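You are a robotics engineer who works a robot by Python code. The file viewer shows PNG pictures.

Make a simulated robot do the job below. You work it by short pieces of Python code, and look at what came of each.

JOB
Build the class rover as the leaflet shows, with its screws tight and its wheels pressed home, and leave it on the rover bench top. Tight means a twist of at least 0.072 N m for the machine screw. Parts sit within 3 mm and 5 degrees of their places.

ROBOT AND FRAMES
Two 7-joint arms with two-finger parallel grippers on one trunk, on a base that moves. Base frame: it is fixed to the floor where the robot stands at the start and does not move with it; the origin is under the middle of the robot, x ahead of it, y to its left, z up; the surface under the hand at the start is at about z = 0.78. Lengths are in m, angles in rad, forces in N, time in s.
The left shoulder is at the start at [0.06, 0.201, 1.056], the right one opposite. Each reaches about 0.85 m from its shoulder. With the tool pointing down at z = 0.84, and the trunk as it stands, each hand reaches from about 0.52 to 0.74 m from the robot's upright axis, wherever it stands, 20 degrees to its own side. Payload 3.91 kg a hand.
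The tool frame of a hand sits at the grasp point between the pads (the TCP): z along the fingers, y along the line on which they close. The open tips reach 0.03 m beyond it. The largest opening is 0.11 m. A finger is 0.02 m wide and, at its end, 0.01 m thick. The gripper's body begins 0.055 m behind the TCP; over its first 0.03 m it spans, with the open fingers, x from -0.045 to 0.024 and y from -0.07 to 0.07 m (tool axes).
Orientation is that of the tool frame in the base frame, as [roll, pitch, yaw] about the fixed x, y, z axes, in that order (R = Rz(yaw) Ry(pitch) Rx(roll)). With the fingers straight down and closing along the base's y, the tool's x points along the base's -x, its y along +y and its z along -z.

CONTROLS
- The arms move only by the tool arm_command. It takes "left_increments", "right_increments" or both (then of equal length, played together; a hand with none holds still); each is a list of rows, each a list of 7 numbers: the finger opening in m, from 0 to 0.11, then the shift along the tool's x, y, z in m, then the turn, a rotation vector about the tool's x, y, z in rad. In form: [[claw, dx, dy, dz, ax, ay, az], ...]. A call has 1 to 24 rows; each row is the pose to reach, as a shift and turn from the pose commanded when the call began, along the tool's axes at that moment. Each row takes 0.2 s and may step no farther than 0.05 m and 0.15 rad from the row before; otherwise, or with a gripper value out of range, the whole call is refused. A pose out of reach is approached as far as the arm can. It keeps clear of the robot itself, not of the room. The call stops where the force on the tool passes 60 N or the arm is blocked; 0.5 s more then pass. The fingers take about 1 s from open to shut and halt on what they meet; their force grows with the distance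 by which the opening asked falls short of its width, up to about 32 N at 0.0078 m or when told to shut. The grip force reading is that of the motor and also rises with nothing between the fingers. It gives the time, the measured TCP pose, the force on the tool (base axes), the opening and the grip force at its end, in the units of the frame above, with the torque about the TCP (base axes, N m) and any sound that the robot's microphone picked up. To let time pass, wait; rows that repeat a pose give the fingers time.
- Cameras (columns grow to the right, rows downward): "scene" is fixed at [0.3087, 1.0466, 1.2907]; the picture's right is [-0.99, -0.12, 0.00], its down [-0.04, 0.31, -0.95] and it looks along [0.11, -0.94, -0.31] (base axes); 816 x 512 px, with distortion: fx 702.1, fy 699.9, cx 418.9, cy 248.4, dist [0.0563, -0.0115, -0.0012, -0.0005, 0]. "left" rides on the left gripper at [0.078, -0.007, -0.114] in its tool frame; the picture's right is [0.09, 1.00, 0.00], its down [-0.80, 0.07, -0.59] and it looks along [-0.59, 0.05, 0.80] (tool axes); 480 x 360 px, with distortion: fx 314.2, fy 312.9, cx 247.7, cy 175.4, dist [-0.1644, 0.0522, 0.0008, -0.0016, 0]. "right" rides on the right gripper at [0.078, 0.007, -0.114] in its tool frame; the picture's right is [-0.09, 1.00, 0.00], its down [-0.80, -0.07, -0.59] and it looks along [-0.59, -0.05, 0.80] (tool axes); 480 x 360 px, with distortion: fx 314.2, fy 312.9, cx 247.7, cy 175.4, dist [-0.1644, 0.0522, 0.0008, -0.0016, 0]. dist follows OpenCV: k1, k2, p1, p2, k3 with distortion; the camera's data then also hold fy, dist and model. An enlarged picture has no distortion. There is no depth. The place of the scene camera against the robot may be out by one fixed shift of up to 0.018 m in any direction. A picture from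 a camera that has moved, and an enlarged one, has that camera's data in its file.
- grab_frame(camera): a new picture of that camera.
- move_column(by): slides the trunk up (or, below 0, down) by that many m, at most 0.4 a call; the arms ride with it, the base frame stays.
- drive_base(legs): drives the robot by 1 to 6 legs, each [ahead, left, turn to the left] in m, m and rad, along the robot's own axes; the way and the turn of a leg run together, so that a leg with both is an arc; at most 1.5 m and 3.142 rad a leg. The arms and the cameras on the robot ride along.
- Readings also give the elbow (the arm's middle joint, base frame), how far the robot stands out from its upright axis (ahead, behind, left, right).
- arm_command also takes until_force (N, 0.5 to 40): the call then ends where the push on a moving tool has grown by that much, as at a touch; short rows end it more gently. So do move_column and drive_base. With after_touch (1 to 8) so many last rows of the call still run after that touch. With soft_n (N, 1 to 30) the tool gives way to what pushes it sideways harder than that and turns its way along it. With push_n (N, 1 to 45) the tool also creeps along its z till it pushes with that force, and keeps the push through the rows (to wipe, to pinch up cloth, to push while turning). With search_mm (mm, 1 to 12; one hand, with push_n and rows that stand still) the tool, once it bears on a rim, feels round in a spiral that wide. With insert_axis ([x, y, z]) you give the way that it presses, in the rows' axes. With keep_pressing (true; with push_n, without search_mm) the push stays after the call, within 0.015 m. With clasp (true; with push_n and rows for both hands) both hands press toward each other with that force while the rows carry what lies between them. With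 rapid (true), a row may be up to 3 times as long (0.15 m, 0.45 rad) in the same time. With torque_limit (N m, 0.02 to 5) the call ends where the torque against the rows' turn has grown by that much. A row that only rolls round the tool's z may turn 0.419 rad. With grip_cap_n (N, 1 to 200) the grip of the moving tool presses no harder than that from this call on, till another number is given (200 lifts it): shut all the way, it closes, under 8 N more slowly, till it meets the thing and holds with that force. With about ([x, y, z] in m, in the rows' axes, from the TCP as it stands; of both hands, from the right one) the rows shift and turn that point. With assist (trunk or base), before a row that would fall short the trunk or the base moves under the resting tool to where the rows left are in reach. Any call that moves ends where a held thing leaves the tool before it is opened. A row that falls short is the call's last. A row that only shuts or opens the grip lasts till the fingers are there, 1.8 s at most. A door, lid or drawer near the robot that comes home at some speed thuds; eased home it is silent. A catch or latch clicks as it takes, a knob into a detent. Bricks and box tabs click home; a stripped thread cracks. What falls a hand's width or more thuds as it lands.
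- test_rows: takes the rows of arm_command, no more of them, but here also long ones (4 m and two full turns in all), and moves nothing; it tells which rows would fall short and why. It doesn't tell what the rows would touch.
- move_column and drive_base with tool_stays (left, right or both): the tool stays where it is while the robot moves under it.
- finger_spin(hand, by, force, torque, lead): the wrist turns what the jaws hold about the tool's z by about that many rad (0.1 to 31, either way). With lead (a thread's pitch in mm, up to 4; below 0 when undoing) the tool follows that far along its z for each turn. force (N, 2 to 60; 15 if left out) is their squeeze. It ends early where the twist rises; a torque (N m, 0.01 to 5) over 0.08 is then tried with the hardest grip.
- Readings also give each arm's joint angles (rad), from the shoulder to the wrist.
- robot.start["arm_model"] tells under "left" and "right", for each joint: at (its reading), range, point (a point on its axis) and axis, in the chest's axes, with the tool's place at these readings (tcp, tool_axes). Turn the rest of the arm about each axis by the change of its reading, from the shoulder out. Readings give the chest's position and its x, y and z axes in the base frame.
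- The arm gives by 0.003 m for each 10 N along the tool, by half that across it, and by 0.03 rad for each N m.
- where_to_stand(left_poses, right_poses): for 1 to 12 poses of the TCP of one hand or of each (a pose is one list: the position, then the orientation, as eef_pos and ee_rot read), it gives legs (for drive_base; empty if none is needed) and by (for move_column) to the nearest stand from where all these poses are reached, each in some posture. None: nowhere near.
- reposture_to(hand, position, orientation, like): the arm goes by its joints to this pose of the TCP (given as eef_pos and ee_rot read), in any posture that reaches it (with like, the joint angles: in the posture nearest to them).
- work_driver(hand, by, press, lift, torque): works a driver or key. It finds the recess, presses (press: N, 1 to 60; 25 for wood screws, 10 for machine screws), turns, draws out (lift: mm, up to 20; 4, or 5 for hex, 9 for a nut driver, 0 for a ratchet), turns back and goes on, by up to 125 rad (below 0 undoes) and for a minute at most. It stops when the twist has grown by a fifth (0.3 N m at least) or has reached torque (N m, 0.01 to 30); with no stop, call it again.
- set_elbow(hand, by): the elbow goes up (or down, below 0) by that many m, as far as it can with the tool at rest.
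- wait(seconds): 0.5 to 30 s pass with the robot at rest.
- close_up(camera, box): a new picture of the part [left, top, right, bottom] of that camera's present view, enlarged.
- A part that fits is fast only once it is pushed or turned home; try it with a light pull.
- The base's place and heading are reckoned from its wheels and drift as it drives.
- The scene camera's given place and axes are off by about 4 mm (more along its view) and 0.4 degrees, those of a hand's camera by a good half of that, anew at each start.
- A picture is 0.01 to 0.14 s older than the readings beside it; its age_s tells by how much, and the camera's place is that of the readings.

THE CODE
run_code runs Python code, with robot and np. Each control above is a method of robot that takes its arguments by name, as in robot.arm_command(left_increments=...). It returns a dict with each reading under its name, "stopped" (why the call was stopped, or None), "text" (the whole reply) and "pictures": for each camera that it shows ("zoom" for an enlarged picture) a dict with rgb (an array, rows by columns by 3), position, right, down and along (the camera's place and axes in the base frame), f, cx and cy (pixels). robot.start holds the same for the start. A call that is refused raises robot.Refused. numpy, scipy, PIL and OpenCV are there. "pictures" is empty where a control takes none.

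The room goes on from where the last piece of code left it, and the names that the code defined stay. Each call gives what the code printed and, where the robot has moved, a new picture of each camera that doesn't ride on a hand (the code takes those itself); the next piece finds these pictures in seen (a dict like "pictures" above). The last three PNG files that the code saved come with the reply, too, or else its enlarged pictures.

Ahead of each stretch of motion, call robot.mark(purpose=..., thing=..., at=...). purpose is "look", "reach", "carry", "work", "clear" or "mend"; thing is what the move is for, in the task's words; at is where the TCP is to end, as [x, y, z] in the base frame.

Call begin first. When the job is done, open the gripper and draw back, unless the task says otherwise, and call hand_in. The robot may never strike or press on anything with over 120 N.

Request:
begin()

```text
The code runs in /workdir/runs/start0.
t: 0.0
left_eef_pos: [0.4388, -0.0862, 1.0859]
left_ee_rot: [3.14, -0.001, -3.141]
left_contact_force: [-0.1, 0.5, 0.7]
left_moment: [-0.04, 0.01, 0.01]
left_grip_width: 0.1101
left_finger_force: 0.0
left_joint angles: [-0.771, 0.74, -0.038, 1.246, -0.234, 1.401, 0.806]
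left_elbow: [0.2237, 0.1398, 1.3472]
right_eef_pos: [0.2893, -0.4401, 1.0658]
right_ee_rot: [3.14, 0.001, -3.141]
right_contact_force: [0.4, -0.2, 0.0]
right_moment: [-0.01, -0.01, -0.03]
right_grip_width: 0.11
right_finger_force: 0.1
right_joint angles: [0.569, -0.105, -0.01, 1.841, -0.311, 1.223, -0.499]
right_elbow: [0.0293, -0.2994, 1.3801]
trunk travel left (down, up): [-0.5, 0.09]
robot x, y, heading: [-0.0019, -0.0003, 0.0]
stands out: [0.491, 0.287, 0.298, 0.51]
chest position: [0.002, -0.0017, 1.0557]
chest axes: [[1.0, 0.0, -0.0013], [0.0, 1.0, 0.0012], [0.0013, -0.0012, 1.0]]
at 0 s; pictures: scene
```

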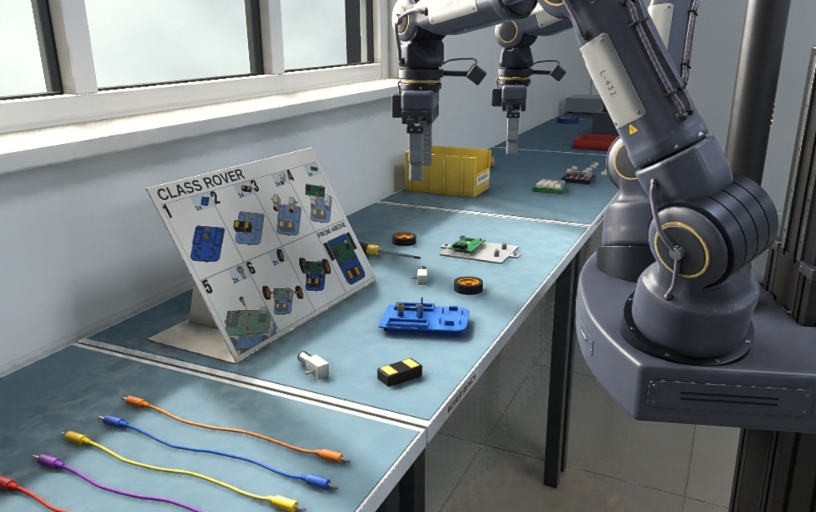

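```python
from PIL import Image
import os
print(os.getcwd())
def save(p,name,scale=1):
    im=Image.fromarray(np.asarray(p['rgb']).astype(np.uint8))
    if scale!=1: im=im.resize((int(im.width*scale),int(im.height*scale)),Image.LANCZOS)
    im.save(name); return name
def info(p): return {k:(np.round(v,4).tolist() if not isinstance(v,(str,type(None))) else v) for k,v in p.items() if k!='rgb'}
r=robot.close_up(camera='scene',box=[135,135,395,370]); print(r['text']); z=r['pictures']['zoom']; print(z['rgb'].shape,info(z)); save(z,'a.png')
r=robot.grab_frame(camera='left'); L0=r['pictures']['left']; print(info(L0)); save(L0,'b.png',2)
r=robot.grab_frame(camera='right'); R0=r['pictures']['right']; print(info(R0)); save(R0,'c.png',2)
print(robot.start.keys()); print(robot.start['arm_model']); print(info(robot.start['pictures']['scene']))
```

```text
/workdir/runs/start0
2.17 times; it has an f, cx and cy of its own
(510, 816, 3) {'position': [0.3087, 1.0466, 1.2907], 'right': [-0.9927, -0.1204, 0.0], 'down': [-0.037, 0.3055, -0.9515], 'along': [0.1145, -0.9446, -0.3077], 'f': 1521.3, 'cx': 738.4, 'cy': 245.9, 'age_s': 0.031}
{'position': [0.3598, -0.092, 1.2008], 'right': [-0.0873, 0.9962, 0.0013], 'down': [0.8009, 0.0694, 0.5947], 'along': [0.5923, 0.0529, -0.804], 'f': 314.2, 'cx': 247.7, 'cy': 175.4, 'fy': 312.9, 'dist': [-0.1644, 0.0522, 0.0008, -0.0016, 0.0], 'model': 'radial', 'age_s': 0.019}
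{'position': [0.2127, -0.4345, 1.18], 'right': [0.089, 0.996, 0.0007], 'down': [0.8011, -0.072, 0.5941], 'along': [0.5919, -0.0523, -0.8044], 'f': 314.2, 'cx': 247.7, 'cy': 175.4, 'fy': 312.9, 'dist': [-0.1644, 0.0522, 0.0008, -0.0016, 0.0], 'model': 'radial', 'age_s': 0.043}
dict_keys(['stopped', 'text', 't', 'left_eef_pos', 'left_ee_rot', 'left_contact_force', 'left_moment', 'left_grip_width', 'left_finger_force', 'left_joint angles', 'left_elbow', 'right_eef_pos', 'right_ee_rot', 'right_contact_force', 'right_moment', 'right_grip_width', 'right_finger_force', 'right_joint angles', 'right_elbow', 'trunk travel left (down, up)', 'robot x, y, heading', 'stands out', 'chest position', 'chest axes', 'pictures', 'arm_model'])
{'left': {'at': [-0.77091, 0.73985, -0.03875, 1.24564, -0.23353, 1.40115, 0.80721], 'range': [[-2.25147, 2.25147], [-1.46608, 2.05949], [-2.56563, 2.56563], [0.03491, 2.6529], [-2.86234, 2.86234], [-2.00713, 2.00713], [-3.00197, 3.00197]], 'point': [[0.0588, 0.1473, -0.1511], [0.0586, 0.2026, 0.0001], [0.1075, 0.1837, 0.0868], [0.2217, 0.1394, 0.2893], [0.2897, 0.0683, 0.2727], [0.4344, -0.0828, 0.2373], [0.4345, -0.0829, 0.1673]], 'axis': [[-0.0012, 0.344, 0.939], [0.6972, 0.6735, -0.2458], [-0.4824, 0.187, -0.8558], [0.6761, 0.7006, -0.228], [-0.6818, 0.7122, 0.1668], [0.7224, 0.6915, 0.0002], [-0.0016, 0.0013, 1.0]], 'slides': [False, False, False, False, False, False, False], 'tcp': [0.4347, -0.0831, 0.0323], 'tool_axes': [[-1.0, 0.0, -0.0016], [0.0, 1.0, -0.0013], [0.0016, -0.0013, -1.0]]}, 'right': {'at': [0.56863, -0.10472, -0.00977, 1.84202, -0.31119, 1.22295, -0.49829], 'range': [[-2.25147, 2.25147], [-1.46608, 2.05949], [-2.56563, 2.56563], [0.03491, 2.6529], [-2.86234, 2.86234], [-2.00713, 2.00713], [-3.00197, 3.00197]], 'point': [[0.0588, -0.1452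, -0.1507], [0.0586, -0.2002, 0.0005], [0.0495, -0.2293, 0.0972], [0.0284, -0.2972, 0.3229], [0.1109, -0.3421, 0.2891], [0.2862, -0.4375, 0.2172], [0.2863, -0.4376, 0.1472]], 'axis': [[0.0012, 0.3418, -0.9398], [0.5381, 0.7919, 0.2887], [-0.0894, -0.287, 0.9538], [0.5463, 0.7866, 0.2879], [0.8264, -0.4498, -0.3389], [0.4781, 0.8783, -0.0001], [0.0018, -0.0011, -1.0]], 'slides': [False, False, False, False, False, False, False], 'tcp': [0.2866, -0.4378, 0.0122], 'tool_axes': [[-1.0, 0.0001, -0.0018], [0.0001, 1.0, -0.0011], [0.0018, -0.0011, -1.0]]}}
{'position': [0.3087, 1.0466, 1.2907], 'right': [-0.9927, -0.1204, 0.0], 'down': [-0.037, 0.3055, -0.9515], 'along': [0.1145, -0.9446, -0.3077], 'f': 702.1, 'cx': 418.9, 'cy': 248.4, 'fy': 699.9, 'dist': [0.0563, -0.0115, -0.0012, -0.0005, 0.0], 'model': 'radial', 'age_s': 0.031}
at 0 s; pictures: a.png, b.png, c.png
```

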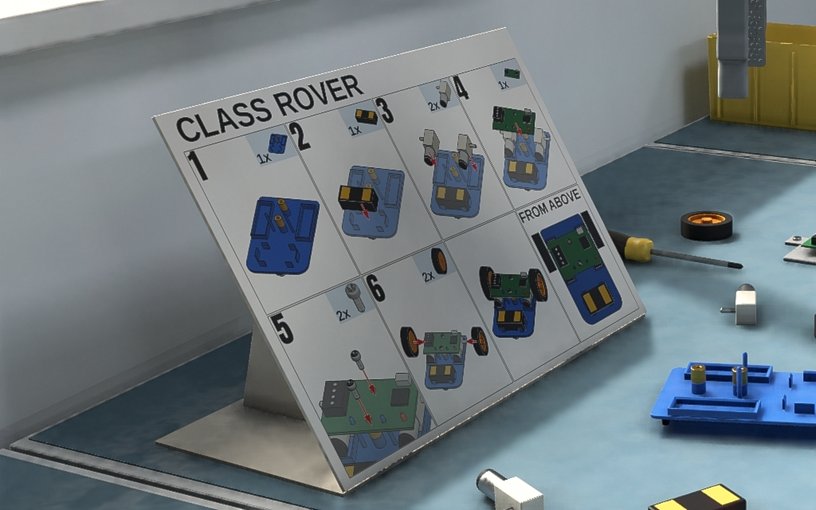

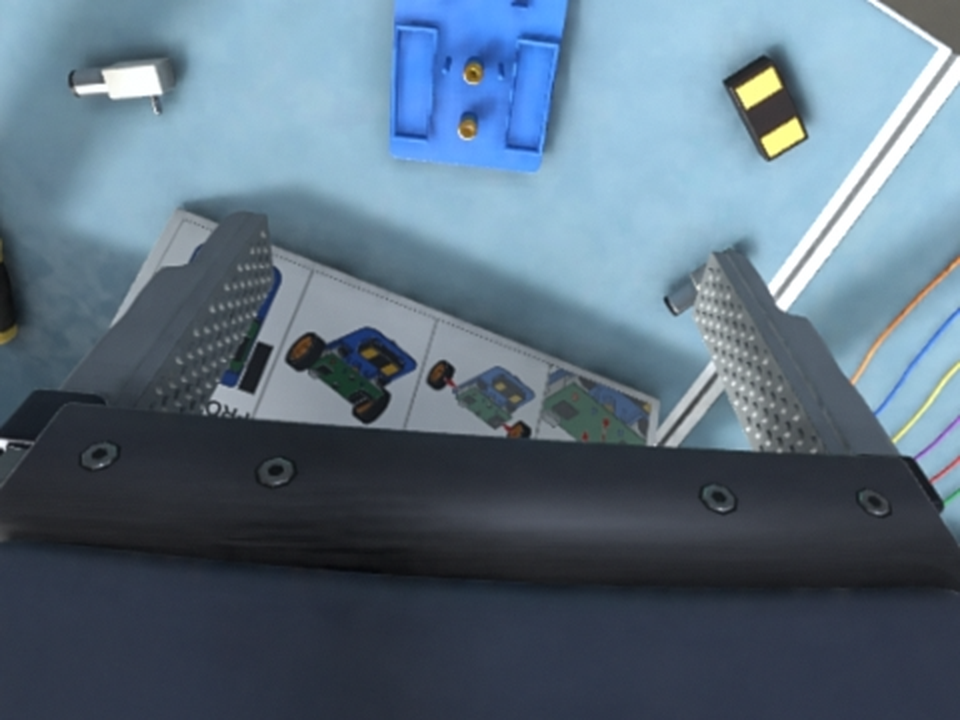

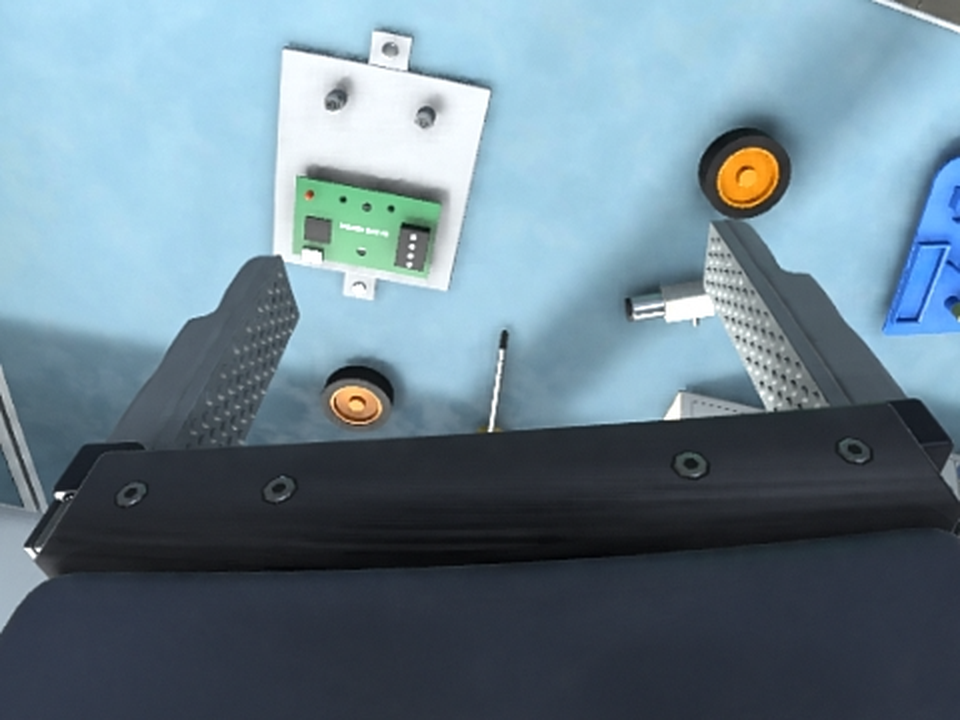

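```python
def zoom(cam,box,name=None):
    r=robot.close_up(camera=cam,box=list(box)); z=r['pictures']['zoom']
    if name: save(z,name)
    return z
zoom('scene',[160,175,280,275],'a.png');zoom('scene',[255,160,365,260],'b.png');zoom('scene',[195,260,315,360],'c.png')
```

```text
at 0 s; pictures: a.png, b.png, c.png
```

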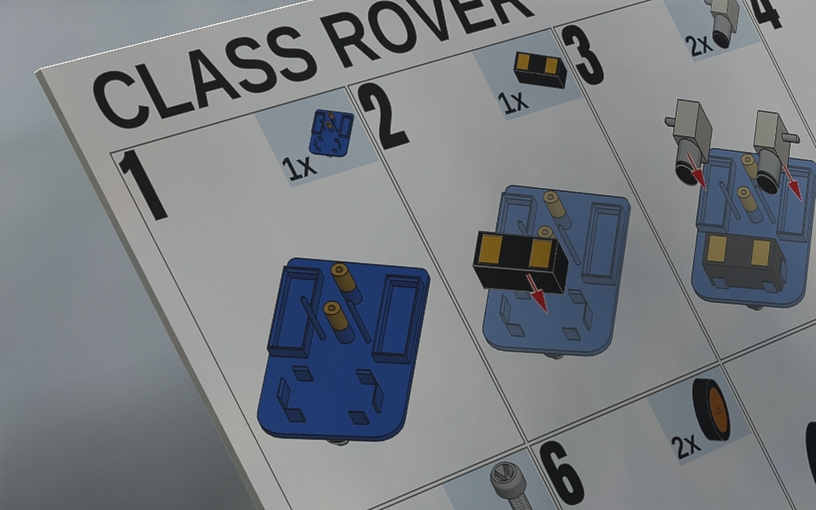

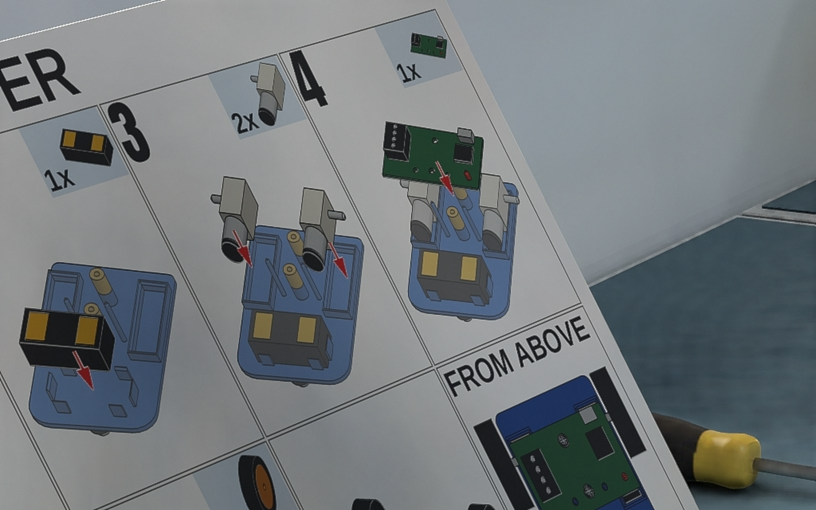

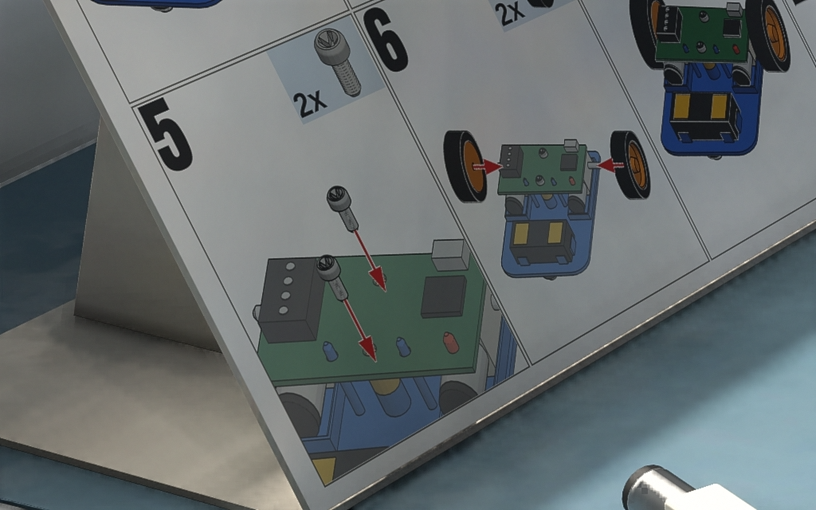

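```python
zoom('scene',[285,225,385,310],'a.png');zoom('scene',[365,270,495,350],'b.png');zoom('scene',[420,210,550,290],'c.png')
```

```text
at 0 s; pictures: a.png, b.png, c.png
```

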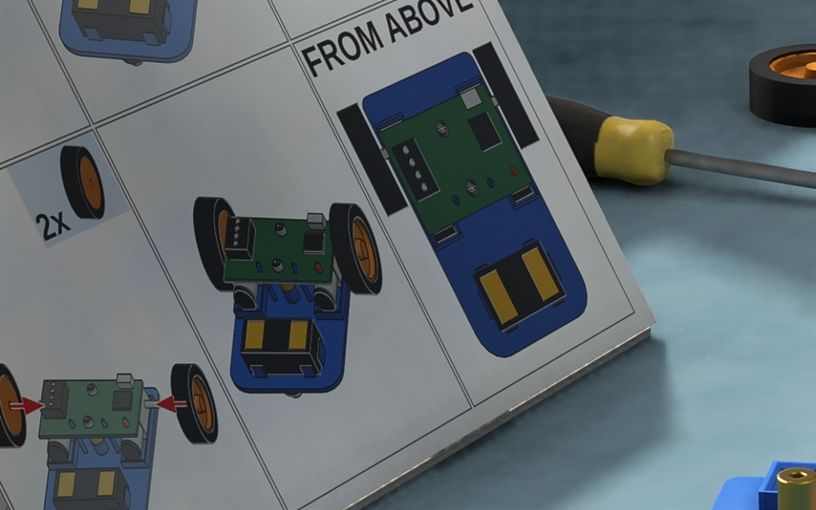

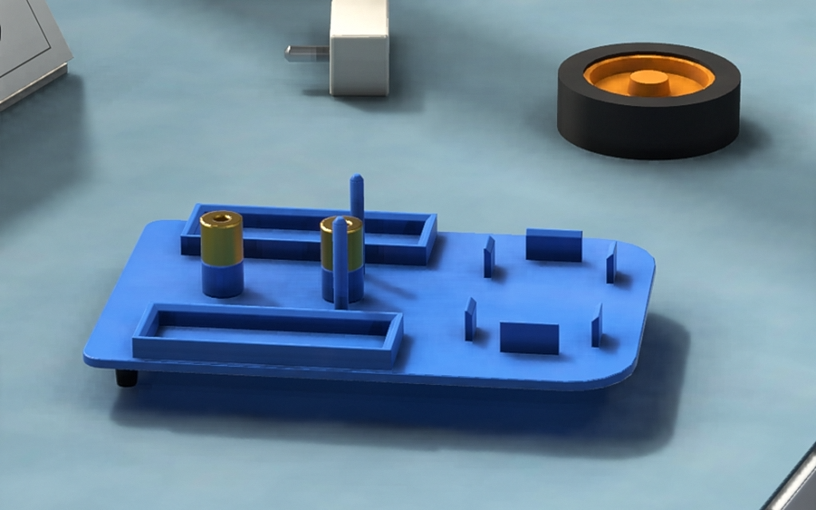

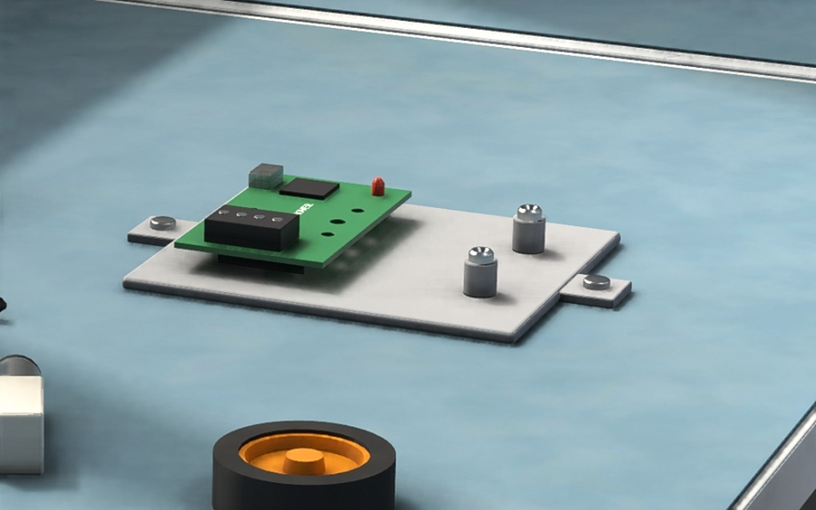

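```python
zoom('scene',[285,330,435,410],'a.png');zoom('scene',[350,215,480,300],'b.png');zoom('left',[160,0,320,100],'c.png')
```

```text
at 0 s; pictures: a.png, b.png, c.png
```

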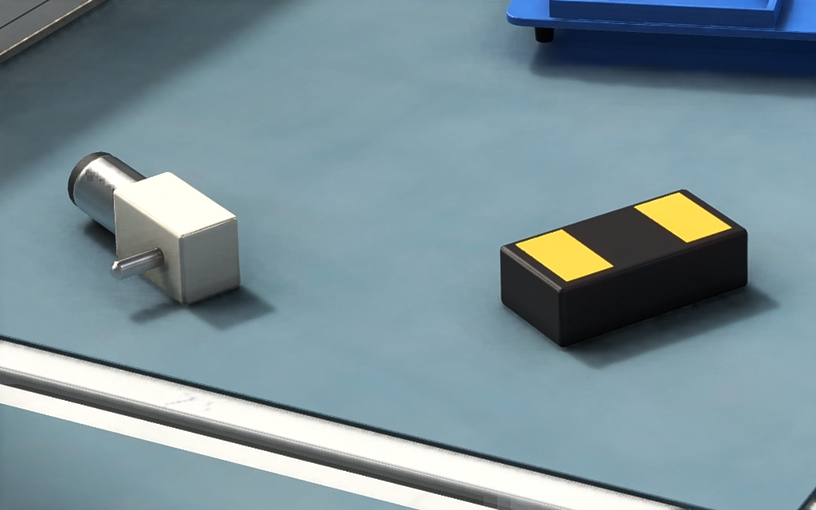

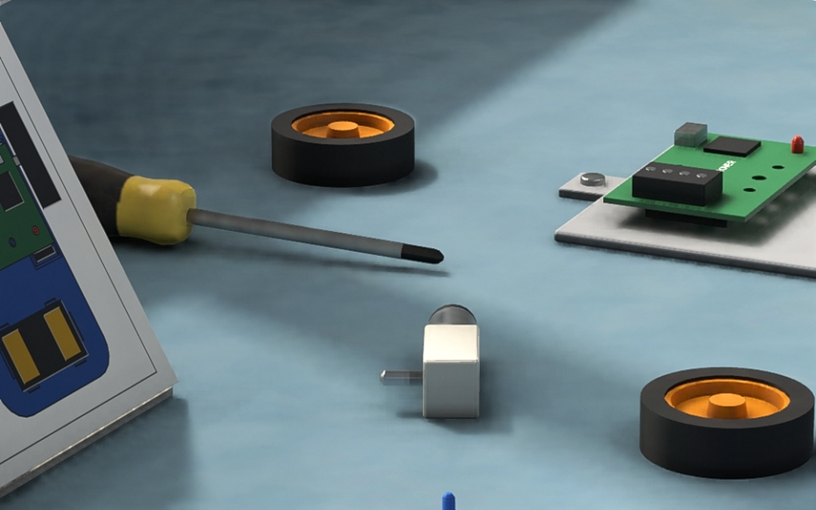

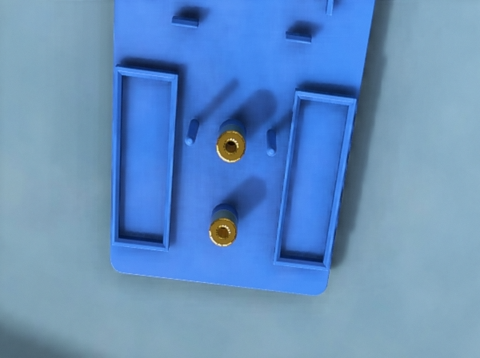

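```python
zoom('right',[110,5,290,155],'a.png');zoom('right',[300,50,420,180],'b.png');zoom('right',[140,140,280,230],'c.png')
```

```text
at 0 s; pictures: a.png, b.png, c.png
```

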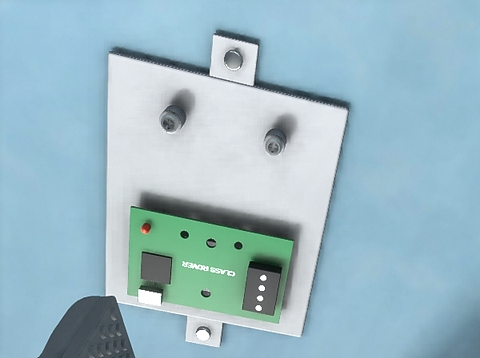

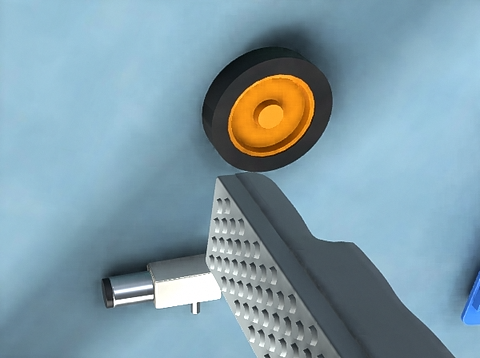

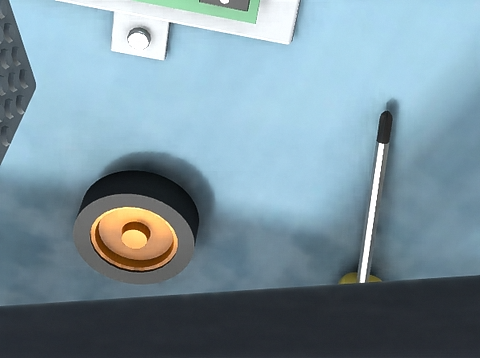

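```python
import cv2
from scipy.spatial.transform import Rotation as Rot
from PIL import ImageDraw
np.set_printoptions(precision=4,suppress=True,linewidth=150)
def camR(p): return np.array([p['right'],p['down'],p['along']],float).T
def Kmat(p): return np.array([[p['f'],0,p['cx']],[0,p.get('fy',p['f']),p['cy']],[0,0,1.]])
def ray(p,uv):
    uv=np.array(uv,float).reshape(-1,1,2)
    d=np.array(p.get('dist',[0]*5),float)
    n=cv2.undistortPointsIter(uv,Kmat(p),d,None,None,(3,50,1e-9)).reshape(2)
    v=camR(p)@np.array([n[0],n[1],1.]); return np.array(p['position'],float),v/np.linalg.norm(v)
def onz(p,uv,z):
    o,v=ray(p,uv); return o+v*(z-o[2])/v[2]
def proj(p,X):
    X=np.array(X,float).reshape(-1,3); c=(X-np.array(p['position']))@camR(p)
    uv,_=cv2.projectPoints(c,np.zeros(3),np.zeros(3),Kmat(p),np.array(p.get('dist',[0]*5),float)); return uv.reshape(-1,2)
def tri(*obs):
    A=np.zeros((3,3));b=np.zeros(3);rs=[ray(p,uv) for p,uv in obs]
    for o,v in rs:
        M=np.eye(3)-np.outer(v,v);A+=M;b+=M@o
    X=np.linalg.solve(A,b)
    return X,[round(float(np.linalg.norm((np.eye(3)-np.outer(v,v))@(X-o)))*1000,1) for o,v in rs]
def gridsave(p,name,scale=2,step=50,marks=None,crop=None):
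    a=np.asarray(p['rgb']).astype(np.uint8); im=Image.fromarray(a)
    x0=y0=0
    if crop: im=im.crop(crop); x0,y0=crop[:2]
    im=im.resize((int(im.width*scale),int(im.height*scale)),Image.BICUBIC); d=ImageDraw.Draw(im)
    f=lambda u,v:((u-x0+.5)*scale-.5,(v-y0+.5)*scale-.5)
    if step:
      for u in range(0,a.shape[1],step):
        x,_=f(u,0); d.line([(x,0),(x,8)],fill='red'); d.text((x+2,8),str(u),fill='red')
        for v in range(0,a.shape[0],step):
            x,y=f(u,v); d.line([(x-2,y),(x+2,y)],fill='red'); d.line([(x,y-2),(x,y+2)],fill='red')
      for v in range(0,a.shape[0],step):
        _,y=f(0,v); d.text((2,y),str(v),fill='red')
    if marks is not None:
        for u,v in np.array(marks).reshape(-1,2):
            x,y=f(u,v); d.line([(x-5,y),(x+5,y)],fill='magenta'); d.line([(x,y-5),(x,y+5)],fill='magenta')
    im.save(name)
S_ch=zoom('scene',[365,270,495,350]); S_pl=zoom('scene',[420,210,550,290]); S_bm=zoom('scene',[285,330,435,410]); S_dr=zoom('scene',[350,215,480,300])
L_ch=zoom('left',[160,0,320,100]); R_pl=zoom('right',[110,5,290,155]); R_w1=zoom('right',[300,50,420,180]); R_w2=zoom('right',[140,140,280,230])
print('post far',tri((S_ch,(221,217)),(L_ch,(222,232))))
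print('post near',tri((S_ch,(342,222)),(L_ch,(231,147))))
print('pin L',tri((S_ch,(340,217)),(L_ch,(271,152))))
print('pin R',tri((S_ch,(357,175)),(L_ch,(189,141))))
print('screw1',tri((S_pl,(481,252)),(R_pl,(273,147))))
print('screw2',tri((S_pl,(530,209)),(R_pl,(170,123))))
print('hole a',tri((S_pl,(338,221)),(R_pl,(211,242))))
print('bolt a',tri((S_pl,(596,281)),(R_pl,(233,59))))
print('bolt b',tri((S_pl,(162,221)),(R_pl,(203,334))))
print('wheel1',tri((S_ch,(649,77)),(R_w1,(270,116))))
print('wheel2',tri((S_dr,(343,126)),(R_w2,(134,240))))
print('tip',tri((S_dr,(444,258)),(R_w2,(386,111))))
L_m=zoom('left',[20,10,110,75],'a.png'); L_b=zoom('left',[320,15,420,170],'b.png')
S0=robot.grab_frame(camera='scene')['pictures']['scene']
def ortho(p,z,xr,yr,res=0.001):
    xs=np.arange(xr[1],xr[0],-res); ys=np.arange(yr[1],yr[0],-res)
    X,Y=np.meshgrid(xs,ys,indexing='ij'); P=np.stack([X,Y,np.full_like(X,z)],-1).reshape(-1,3)
    uv=proj(p,P).reshape(X.shape+(2,)).astype(np.float32)
    return cv2.remap(np.asarray(p['rgb']).astype(np.uint8),uv[...,0],uv[...,1],cv2.INTER_CUBIC)
Image.fromarray(ortho(S0,0.78,(0.1,0.95),(-0.8,0.5))).save('c.png')
```

```text
post far (array([ 0.4791, -0.0988,  0.8116]), [2.0, 2.0])
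post near (array([ 0.4444, -0.0972,  0.8126]), [1.9, 1.9])
pin L (array([ 0.4431, -0.0809,  0.8209]), [1.9, 1.9])
pin R (array([ 0.4421, -0.1139,  0.8203]), [2.0, 2.0])
screw1 (array([ 0.3171, -0.4875,  0.7955]), [0.9, 0.9])
screw2 (array([ 0.2996, -0.5404,  0.796 ]), [0.8, 0.8])
hole a (array([ 0.3706, -0.5343,  0.7905]), [0.6, 0.6])
bolt a (array([ 0.2746, -0.5035,  0.7807]), [0.6, 0.6])
bolt b (array([ 0.4385, -0.5559,  0.7812]), [0.7, 0.7])
wheel1 (array([ 0.3701, -0.2811,  0.7917]), [0.9, 0.9])
wheel2 (array([ 0.5429, -0.5793,  0.7924]), [1.2, 1.2])
tip (array([ 0.4862, -0.4515,  0.7805]), [1.1, 1.1])
at 0 s; pictures: a.png, b.png, c.png
```

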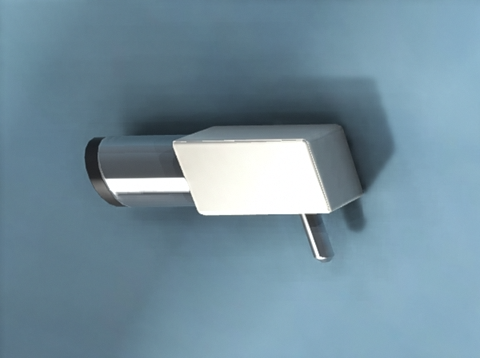

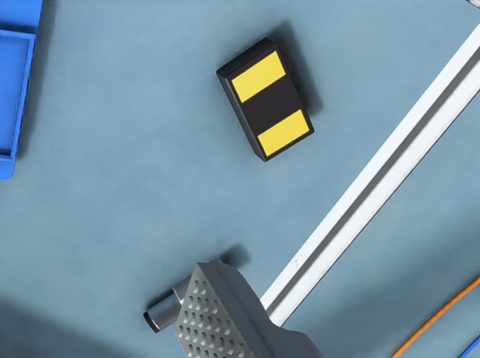

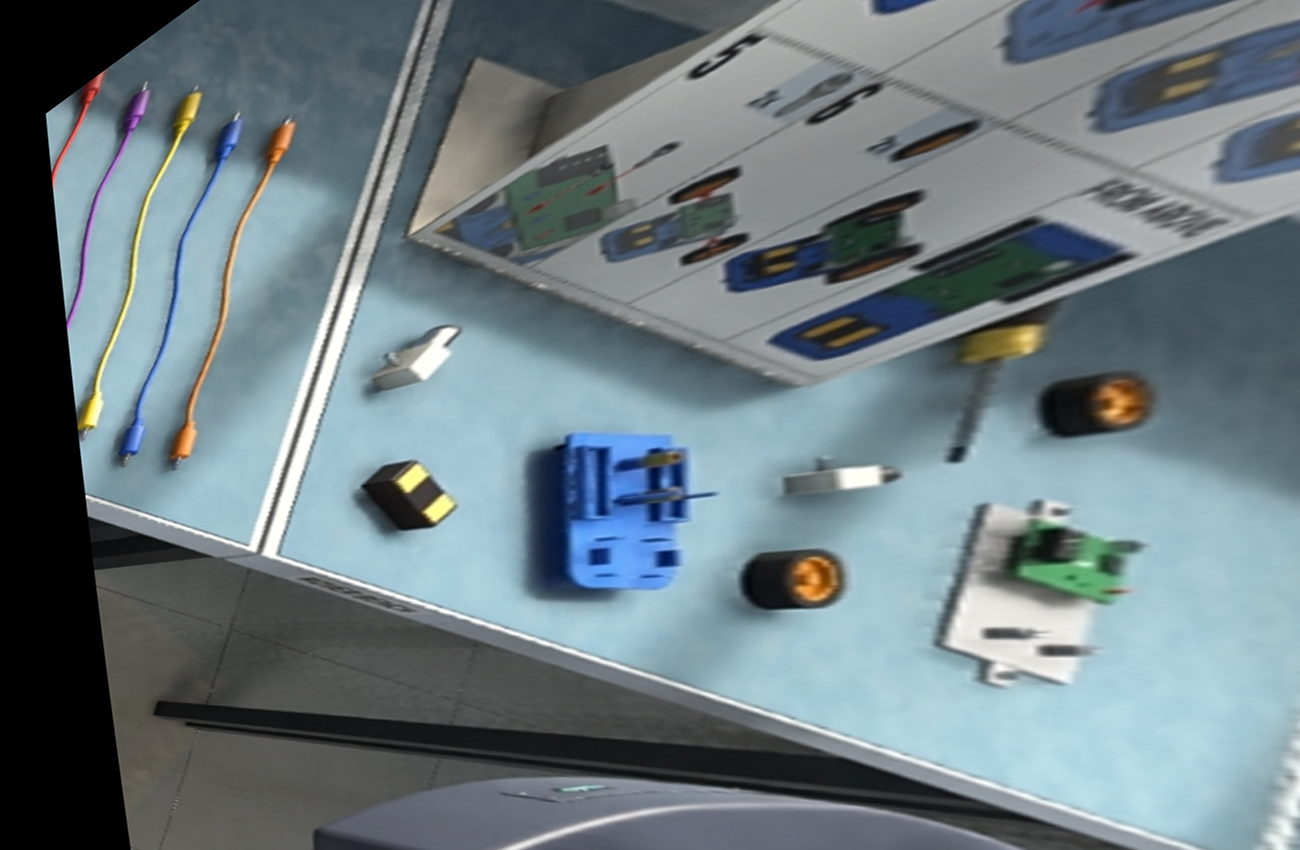

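```python
z1=zoom('scene',[485,235,525,265]); save(z1,'a.png'); print(info(z1))
z2=zoom('scene',[290,345,340,385]); save(z2,'b.png')
z3=zoom('scene',[255,245,345,320]); save(z3,'c.png')
```

```text
{'position': [0.3087, 1.0466, 1.2907], 'right': [-0.9927, -0.1204, 0.0], 'down': [-0.037, 0.3055, -0.9515], 'along': [0.1145, -0.9446, -0.3077], 'f': 10778.5, 'cx': -913.0, 'cy': 230.0, 'age_s': 0.031}
at 0 s; pictures: a.png, b.png, c.png
```

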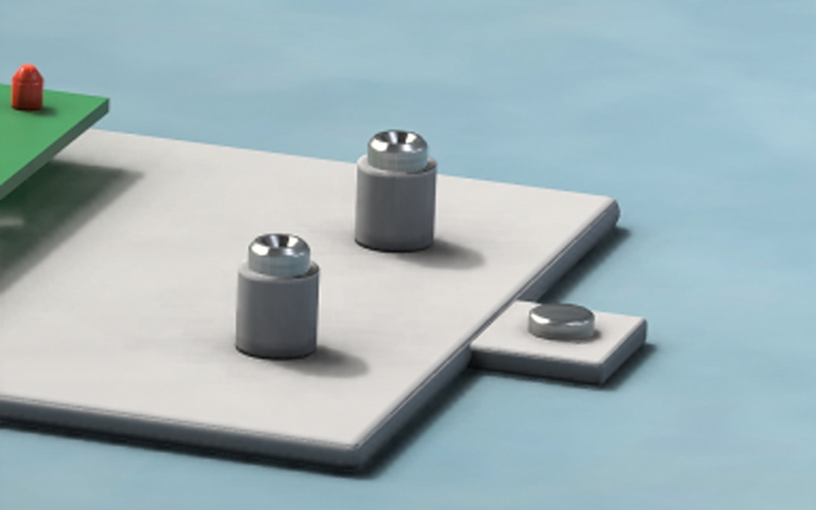

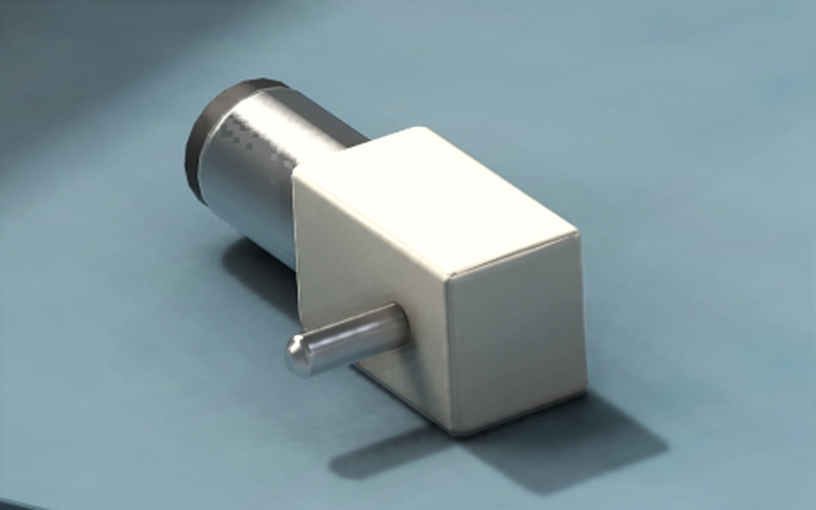

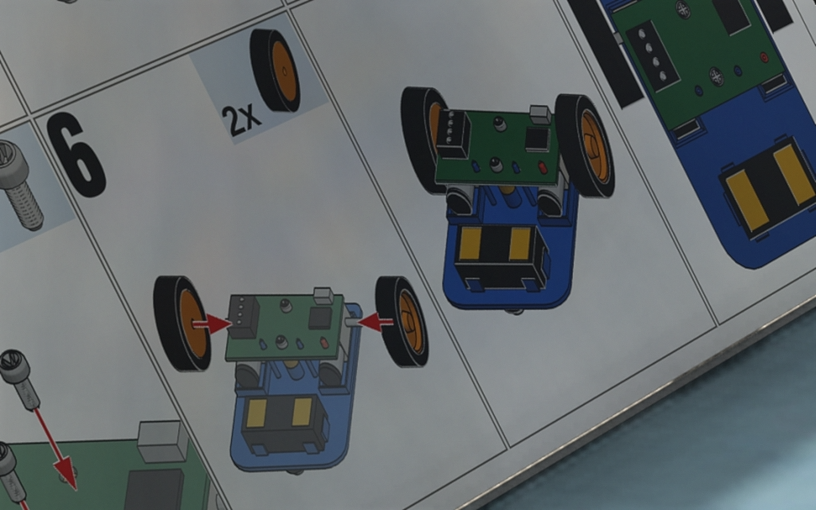

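```python
zl=zoom('scene',[135,135,395,370])
# leaflet corners in that zoom
cs=[(153,117),(506,27),(645,315),(343,491)]
pb_r=onz(zl,cs[2],0.779); pb_l=onz(zl,cs[3],0.779); print('bottom',pb_l,pb_r,np.linalg.norm(pb_l-pb_r))
e=(pb_r-pb_l)/np.linalg.norm(pb_r-pb_l)
def onplane(p,uv,P0,n):
    o,v=ray(p,uv); return o+v*((P0-o)@n)/(v@n)
pt_l=onplane(zl,cs[0],pb_l,e); pt_r=onplane(zl,cs[1],pb_r,e); print('top',pt_l,pt_r,np.linalg.norm(pt_l-pb_l))
up=(pt_l-pb_l)/np.linalg.norm(pt_l-pb_l)
def rect(p,O,ex,ey,w,h,res):
    a,b=np.meshgrid(np.arange(0,w,res),np.arange(h,0,-res)); P=O+a[...,None]*ex+b[...,None]*ey
    uv=proj(p,P.reshape(-1,3)).reshape(a.shape+(2,)).astype(np.float32)
    return cv2.remap(np.asarray(p['rgb']).astype(np.uint8),uv[...,0],uv[...,1],cv2.INTER_CUBIC)
za=zoom('scene',[285,220,385,320])
W=np.linalg.norm(pb_l-pb_r)
im=rect(za,pb_l+e*W*0.5,e,up,W*0.5,0.135,0.0002); Image.fromarray(np.clip(im*1.6,0,255).astype(np.uint8)).save('a.png')
Image.fromarray(ortho(L0,0.78,(0.3,0.72),(-0.55,0.2),0.0006)).save('b.png')
Image.fromarray(ortho(R0,0.78,(0.2,0.72),(-0.75,-0.05),0.0006)).save('c.png')
```

```text
bottom [0.7156 0.0875 0.779 ] [ 0.5621 -0.2998  0.779 ] 0.4165621083639126
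top [0.8577 0.0312 1.0412] [ 0.7008 -0.3548  1.044 ] 0.3035023313652426
at 0 s; pictures: a.png, b.png, c.png
```

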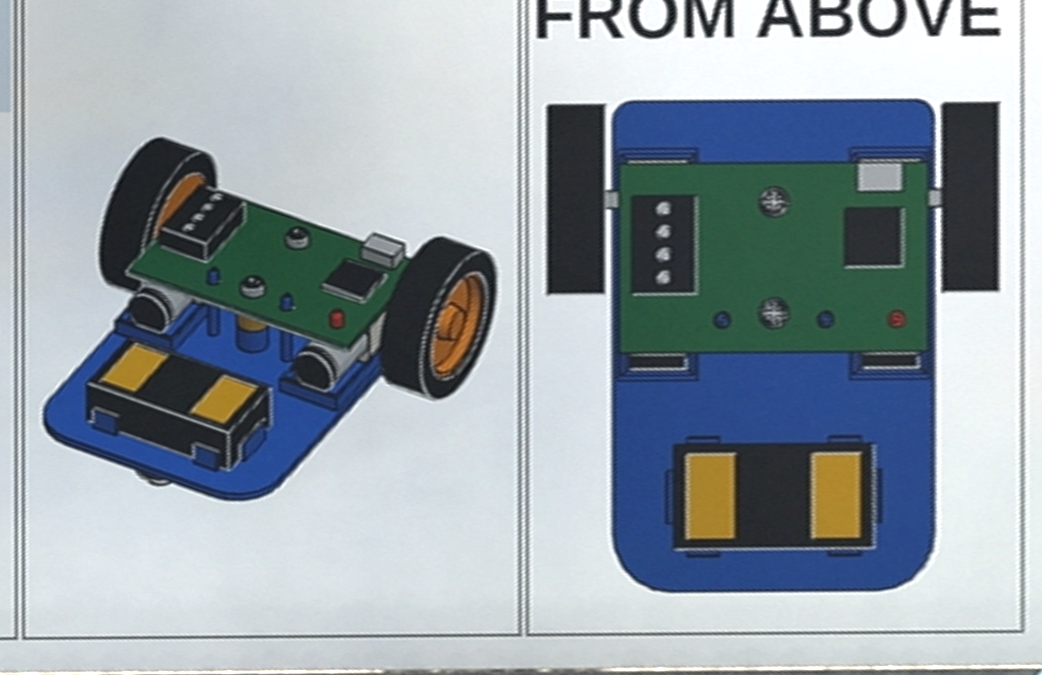

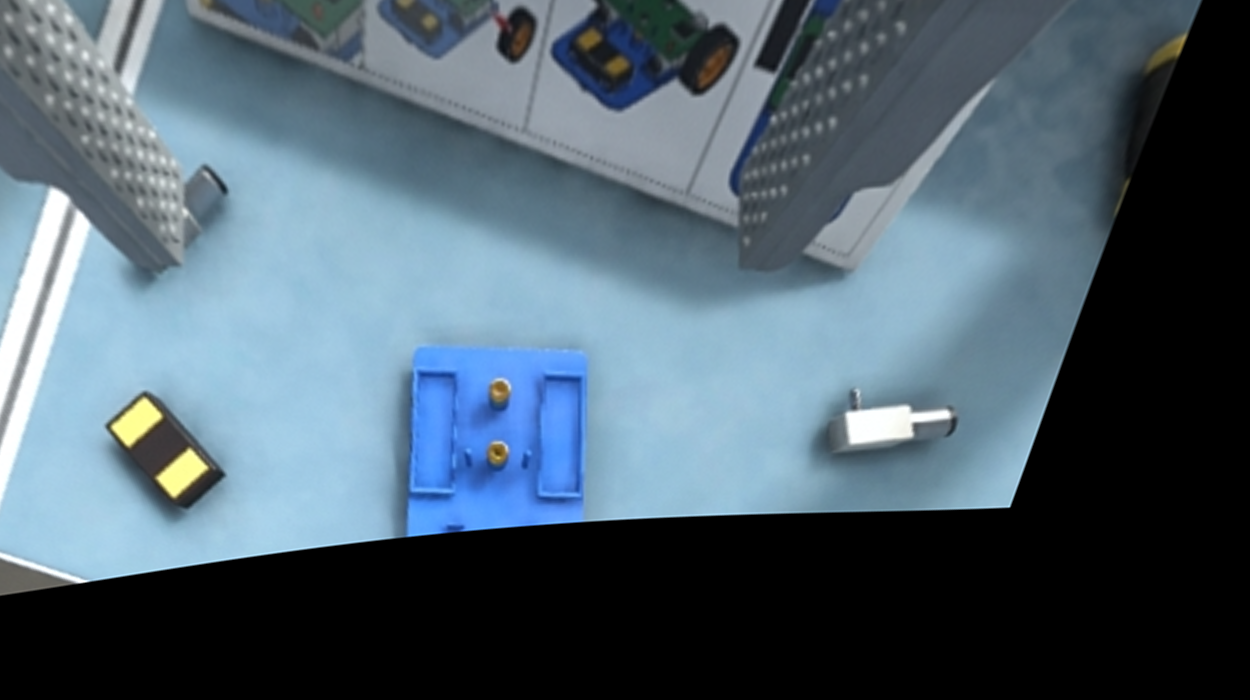

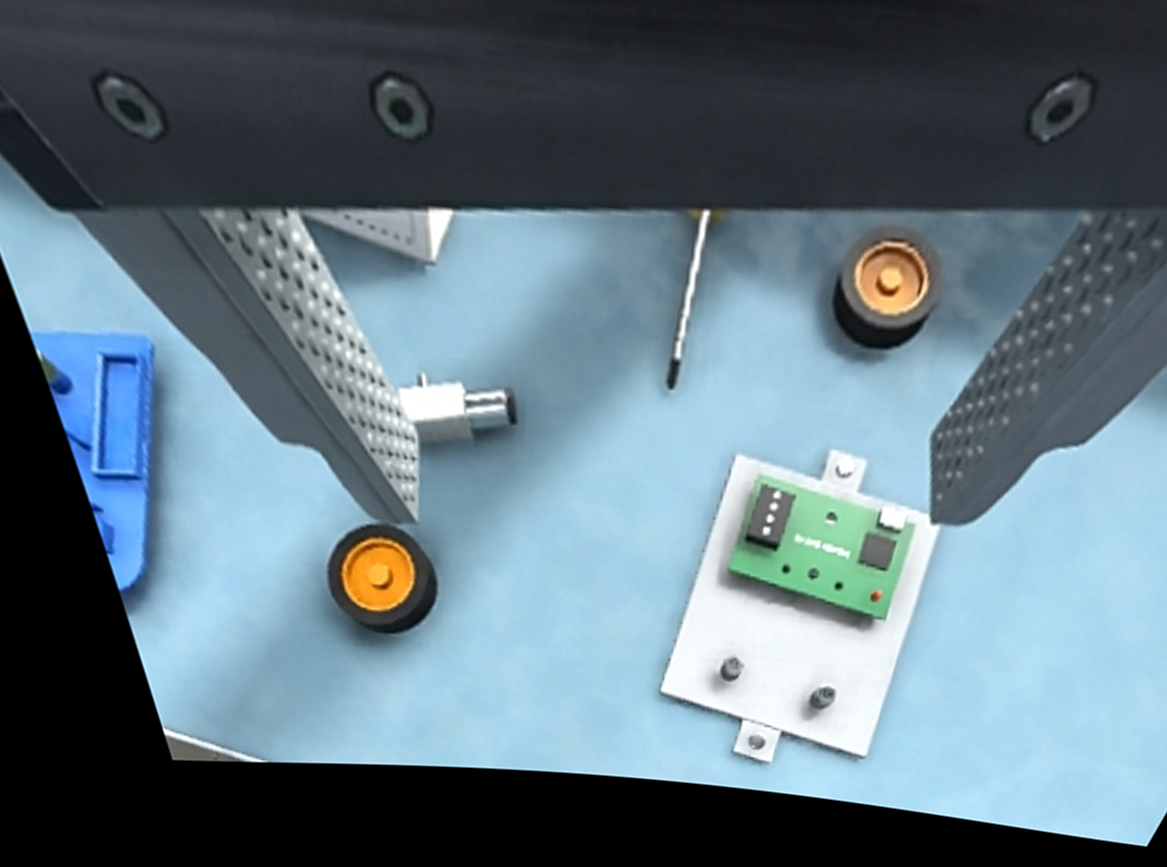

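```python
S_mA=z2
S_mB=zoom('scene',[402,258,442,288],'a.png')
L_mB=zoom('left',[25,15,105,75],'b.png')
za=zoom('scene',[235,165,315,245])
im=rect(za,pb_l+e*W*0.48+up*0.135,e,up,W*0.3,0.135,0.00015); Image.fromarray(np.clip(im*1.6,0,255).astype(np.uint8)).save('c.png')
ZT=0.775
b0=onz(S_mA,(453,436),ZT); b1=onz(S_mA,(589,394),ZT)
def above(p,uv,B):
    o,v=ray(p,uv); t=((B[:2]-o[:2])@v[:2])/(v[:2]@v[:2]); return o+v*t
t0=above(S_mA,(448,277),b0); t1=above(S_mA,(582,232),b1); print(b0,b1,t0,t1,np.linalg.norm(b0-b1))
H=t0[2]
c=[onz(S_mA,u,H) for u in [(448,277),(582,232),(422,124),(292,168)]]; print(np.array(c),[np.linalg.norm(c[i]-c[(i+1)%4]) for i in range(4)])
d=(c[0]-c[3]+c[1]-c[2]); d/=np.linalg.norm(d); s=np.array([d[1],-d[0],0]); print('d',d,np.degrees(np.arctan2(d[1],d[0])))
sb=onplane(S_mA,(399,323),c[0],s); print('shaft base',sb,(sb-c[0])@d,sb[2]-ZT)
tp=onplane(S_mA,(293,357),sb,d); print('tip',tp,(tp-sb)@s)
def cur(hand,r): return np.array(r[hand+'_eef_pos'],float),Rot.from_euler('xyz',r[hand+'_ee_rot']).as_matrix()
def Rdown(yaw): return Rot.from_euler('z',yaw).as_matrix()@np.diag([-1.,1,-1])
def row(p0,R0,p,R,g): return [float(g)]+list(map(float,R0.T@(np.array(p)-p0)))+list(map(float,Rot.from_matrix(R0.T@R).as_rotvec()))
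for hand,p,yaw in [('left',[0.455,0.09,0.81],-0.75),('left',[0.387,-0.097,0.82],-1.57),('left',[0.387,-0.097,0.82],1.57),('left',[0.59,0.09,0.81],-0.8),('left',[0.46,-0.135,0.82],0),('right',[0.46,-0.135,0.82],0),('right',[0.385,-0.54,0.81],1.27),('right',[0.317,-0.4875,0.82],0),('right',[0.47,-0.3,0.81],1.57)]:
    p0,R0_=cur(hand,robot.start)
    t=robot.test_rows(**{hand+'_increments':[row(p0,R0_,p,Rdown(yaw),0.05)]}); print(hand,p,yaw,t['text'])
```

```text
[0.5735 0.1212 0.775 ] [0.5599 0.1091 0.775 ] [0.5732 0.1211 0.796 ] [0.5599 0.1091 0.7966] 0.018166861715633937
[[0.5732 0.1211 0.796 ]
 [0.5602 0.108  0.796 ]
 [0.5865 0.0825 0.796 ]
 [0.5991 0.0959 0.796 ]] [np.float64(0.018435758561129795), np.float64(0.03667609297089002), np.float64(0.01838941404545026), np.float64(0.03622272893646811)]
d [-0.7172  0.6968  0.    ] 135.8252201674648
shaft base [0.5819 0.1127 0.785 ] -0.012143956752327167 0.00995018736491815
tip [0.592  0.1231 0.7853] 0.01447837010254607
left [0.455, 0.09, 0.81] -0.75 every row is in reach
left [0.387, -0.097, 0.82] -1.57 every row is in reach
left [0.387, -0.097, 0.82] 1.57 every row is in reach
left [0.59, 0.09, 0.81] -0.8 every row is in reach
left [0.46, -0.135, 0.82] 0 every row is in reach
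right [0.46, -0.135, 0.82] 0 right hand would fall short: row 1 (row 1: the arm would meet the other arm; short by 0.084 m and 0.0 rad; the last pose is in reach with the trunk moved by 0.05 m; with assist the robot looks for a place from which the rows are in reach)
right [0.385, -0.54, 0.81] 1.27 every row is in reach
right [0.317, -0.4875, 0.82] 0 every row is in reach
right [0.47, -0.3, 0.81] 1.57 every row is in reach
at 0 s; pictures: scene, a.png, b.png, c.png
```

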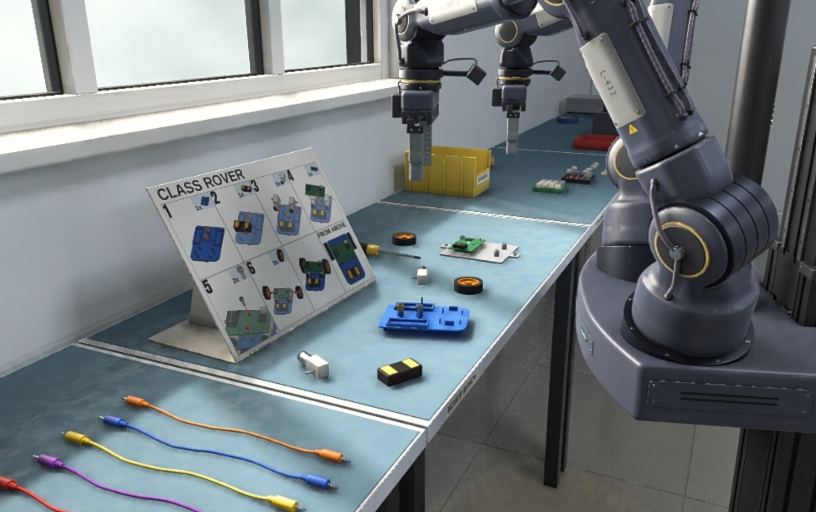

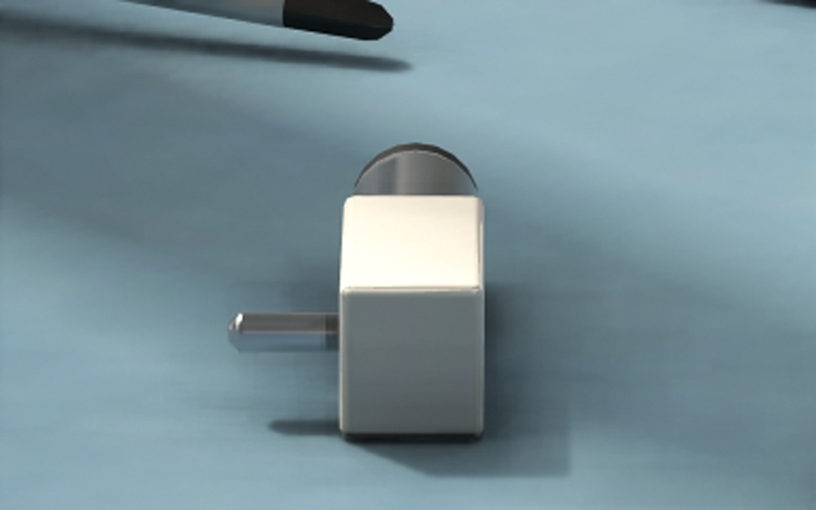

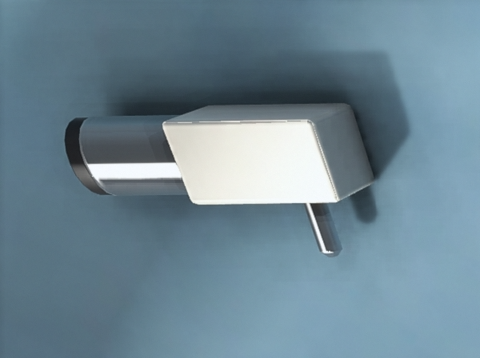

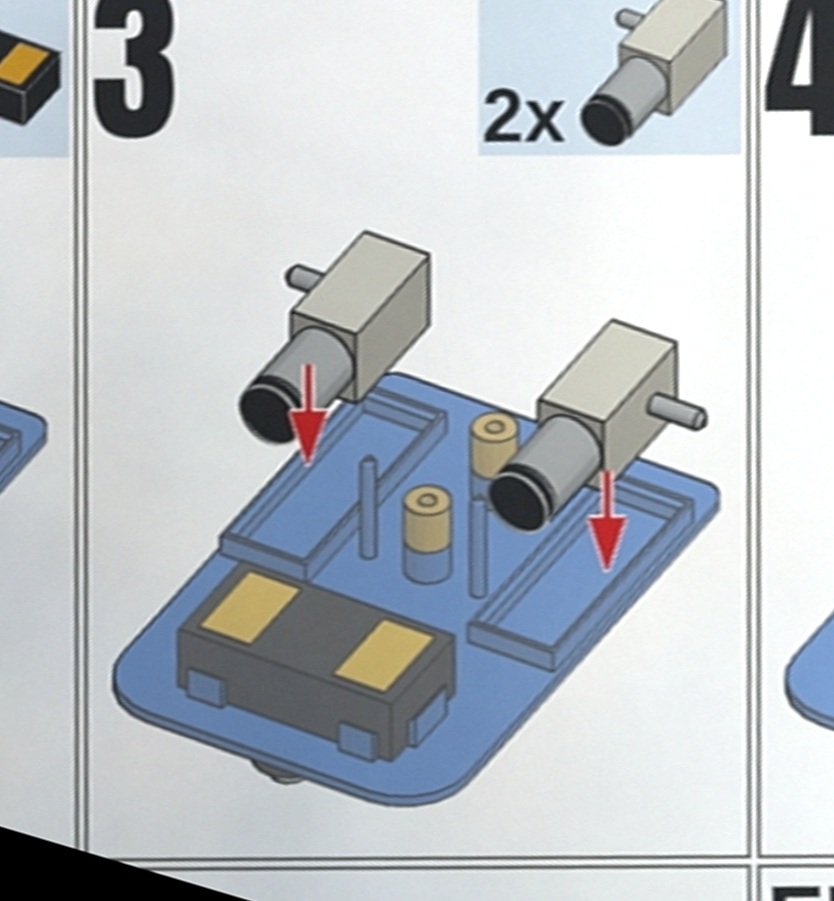

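```python
S_g=zoom('scene',[380,55,500,190]); pL,RL=cur('left',robot.start)
pts=np.array([[sx*0.01,sy*0.055,zz] for sx in(-1,1) for sy in(-1,1) for zz in (0.03,0.0)])
gridsave(S_g,'a.png',1.5,0,marks=proj(S_g,pL+pts@RL.T))
Lf1=zoom('left',[80,95,170,185]); gridsave(Lf1,'b.png',2,50,marks=proj(Lf1,pL+pts@RL.T))
Lf2=zoom('left',[325,110,415,200]); gridsave(Lf2,'c.png',2,50,marks=proj(Lf2,pL+pts@RL.T))
for i in range(3):
    r=robot.grab_frame(camera='left'); print(r.keys(), r['pictures']['left']['position'],r['pictures']['left']['along'])
print(robot.start['left_eef_pos'],robot.start['left_ee_rot'],robot.start['left_joint angles'])
```

```text
dict_keys(['stopped', 'text', 'taken', 'pictures']) [ 0.3598 -0.092   1.2008] [ 0.5923  0.0529 -0.804 ]
dict_keys(['stopped', 'text', 'taken', 'pictures']) [ 0.3598 -0.092   1.2008] [ 0.5923  0.0529 -0.804 ]
dict_keys(['stopped', 'text', 'taken', 'pictures']) [ 0.3598 -0.092   1.2008] [ 0.5923  0.0529 -0.804 ]
[0.4388, -0.0862, 1.0859] [3.14, -0.001, -3.141] [-0.771, 0.74, -0.038, 1.246, -0.234, 1.401, 0.806]
at 0 s; pictures: a.png, b.png, c.png
```

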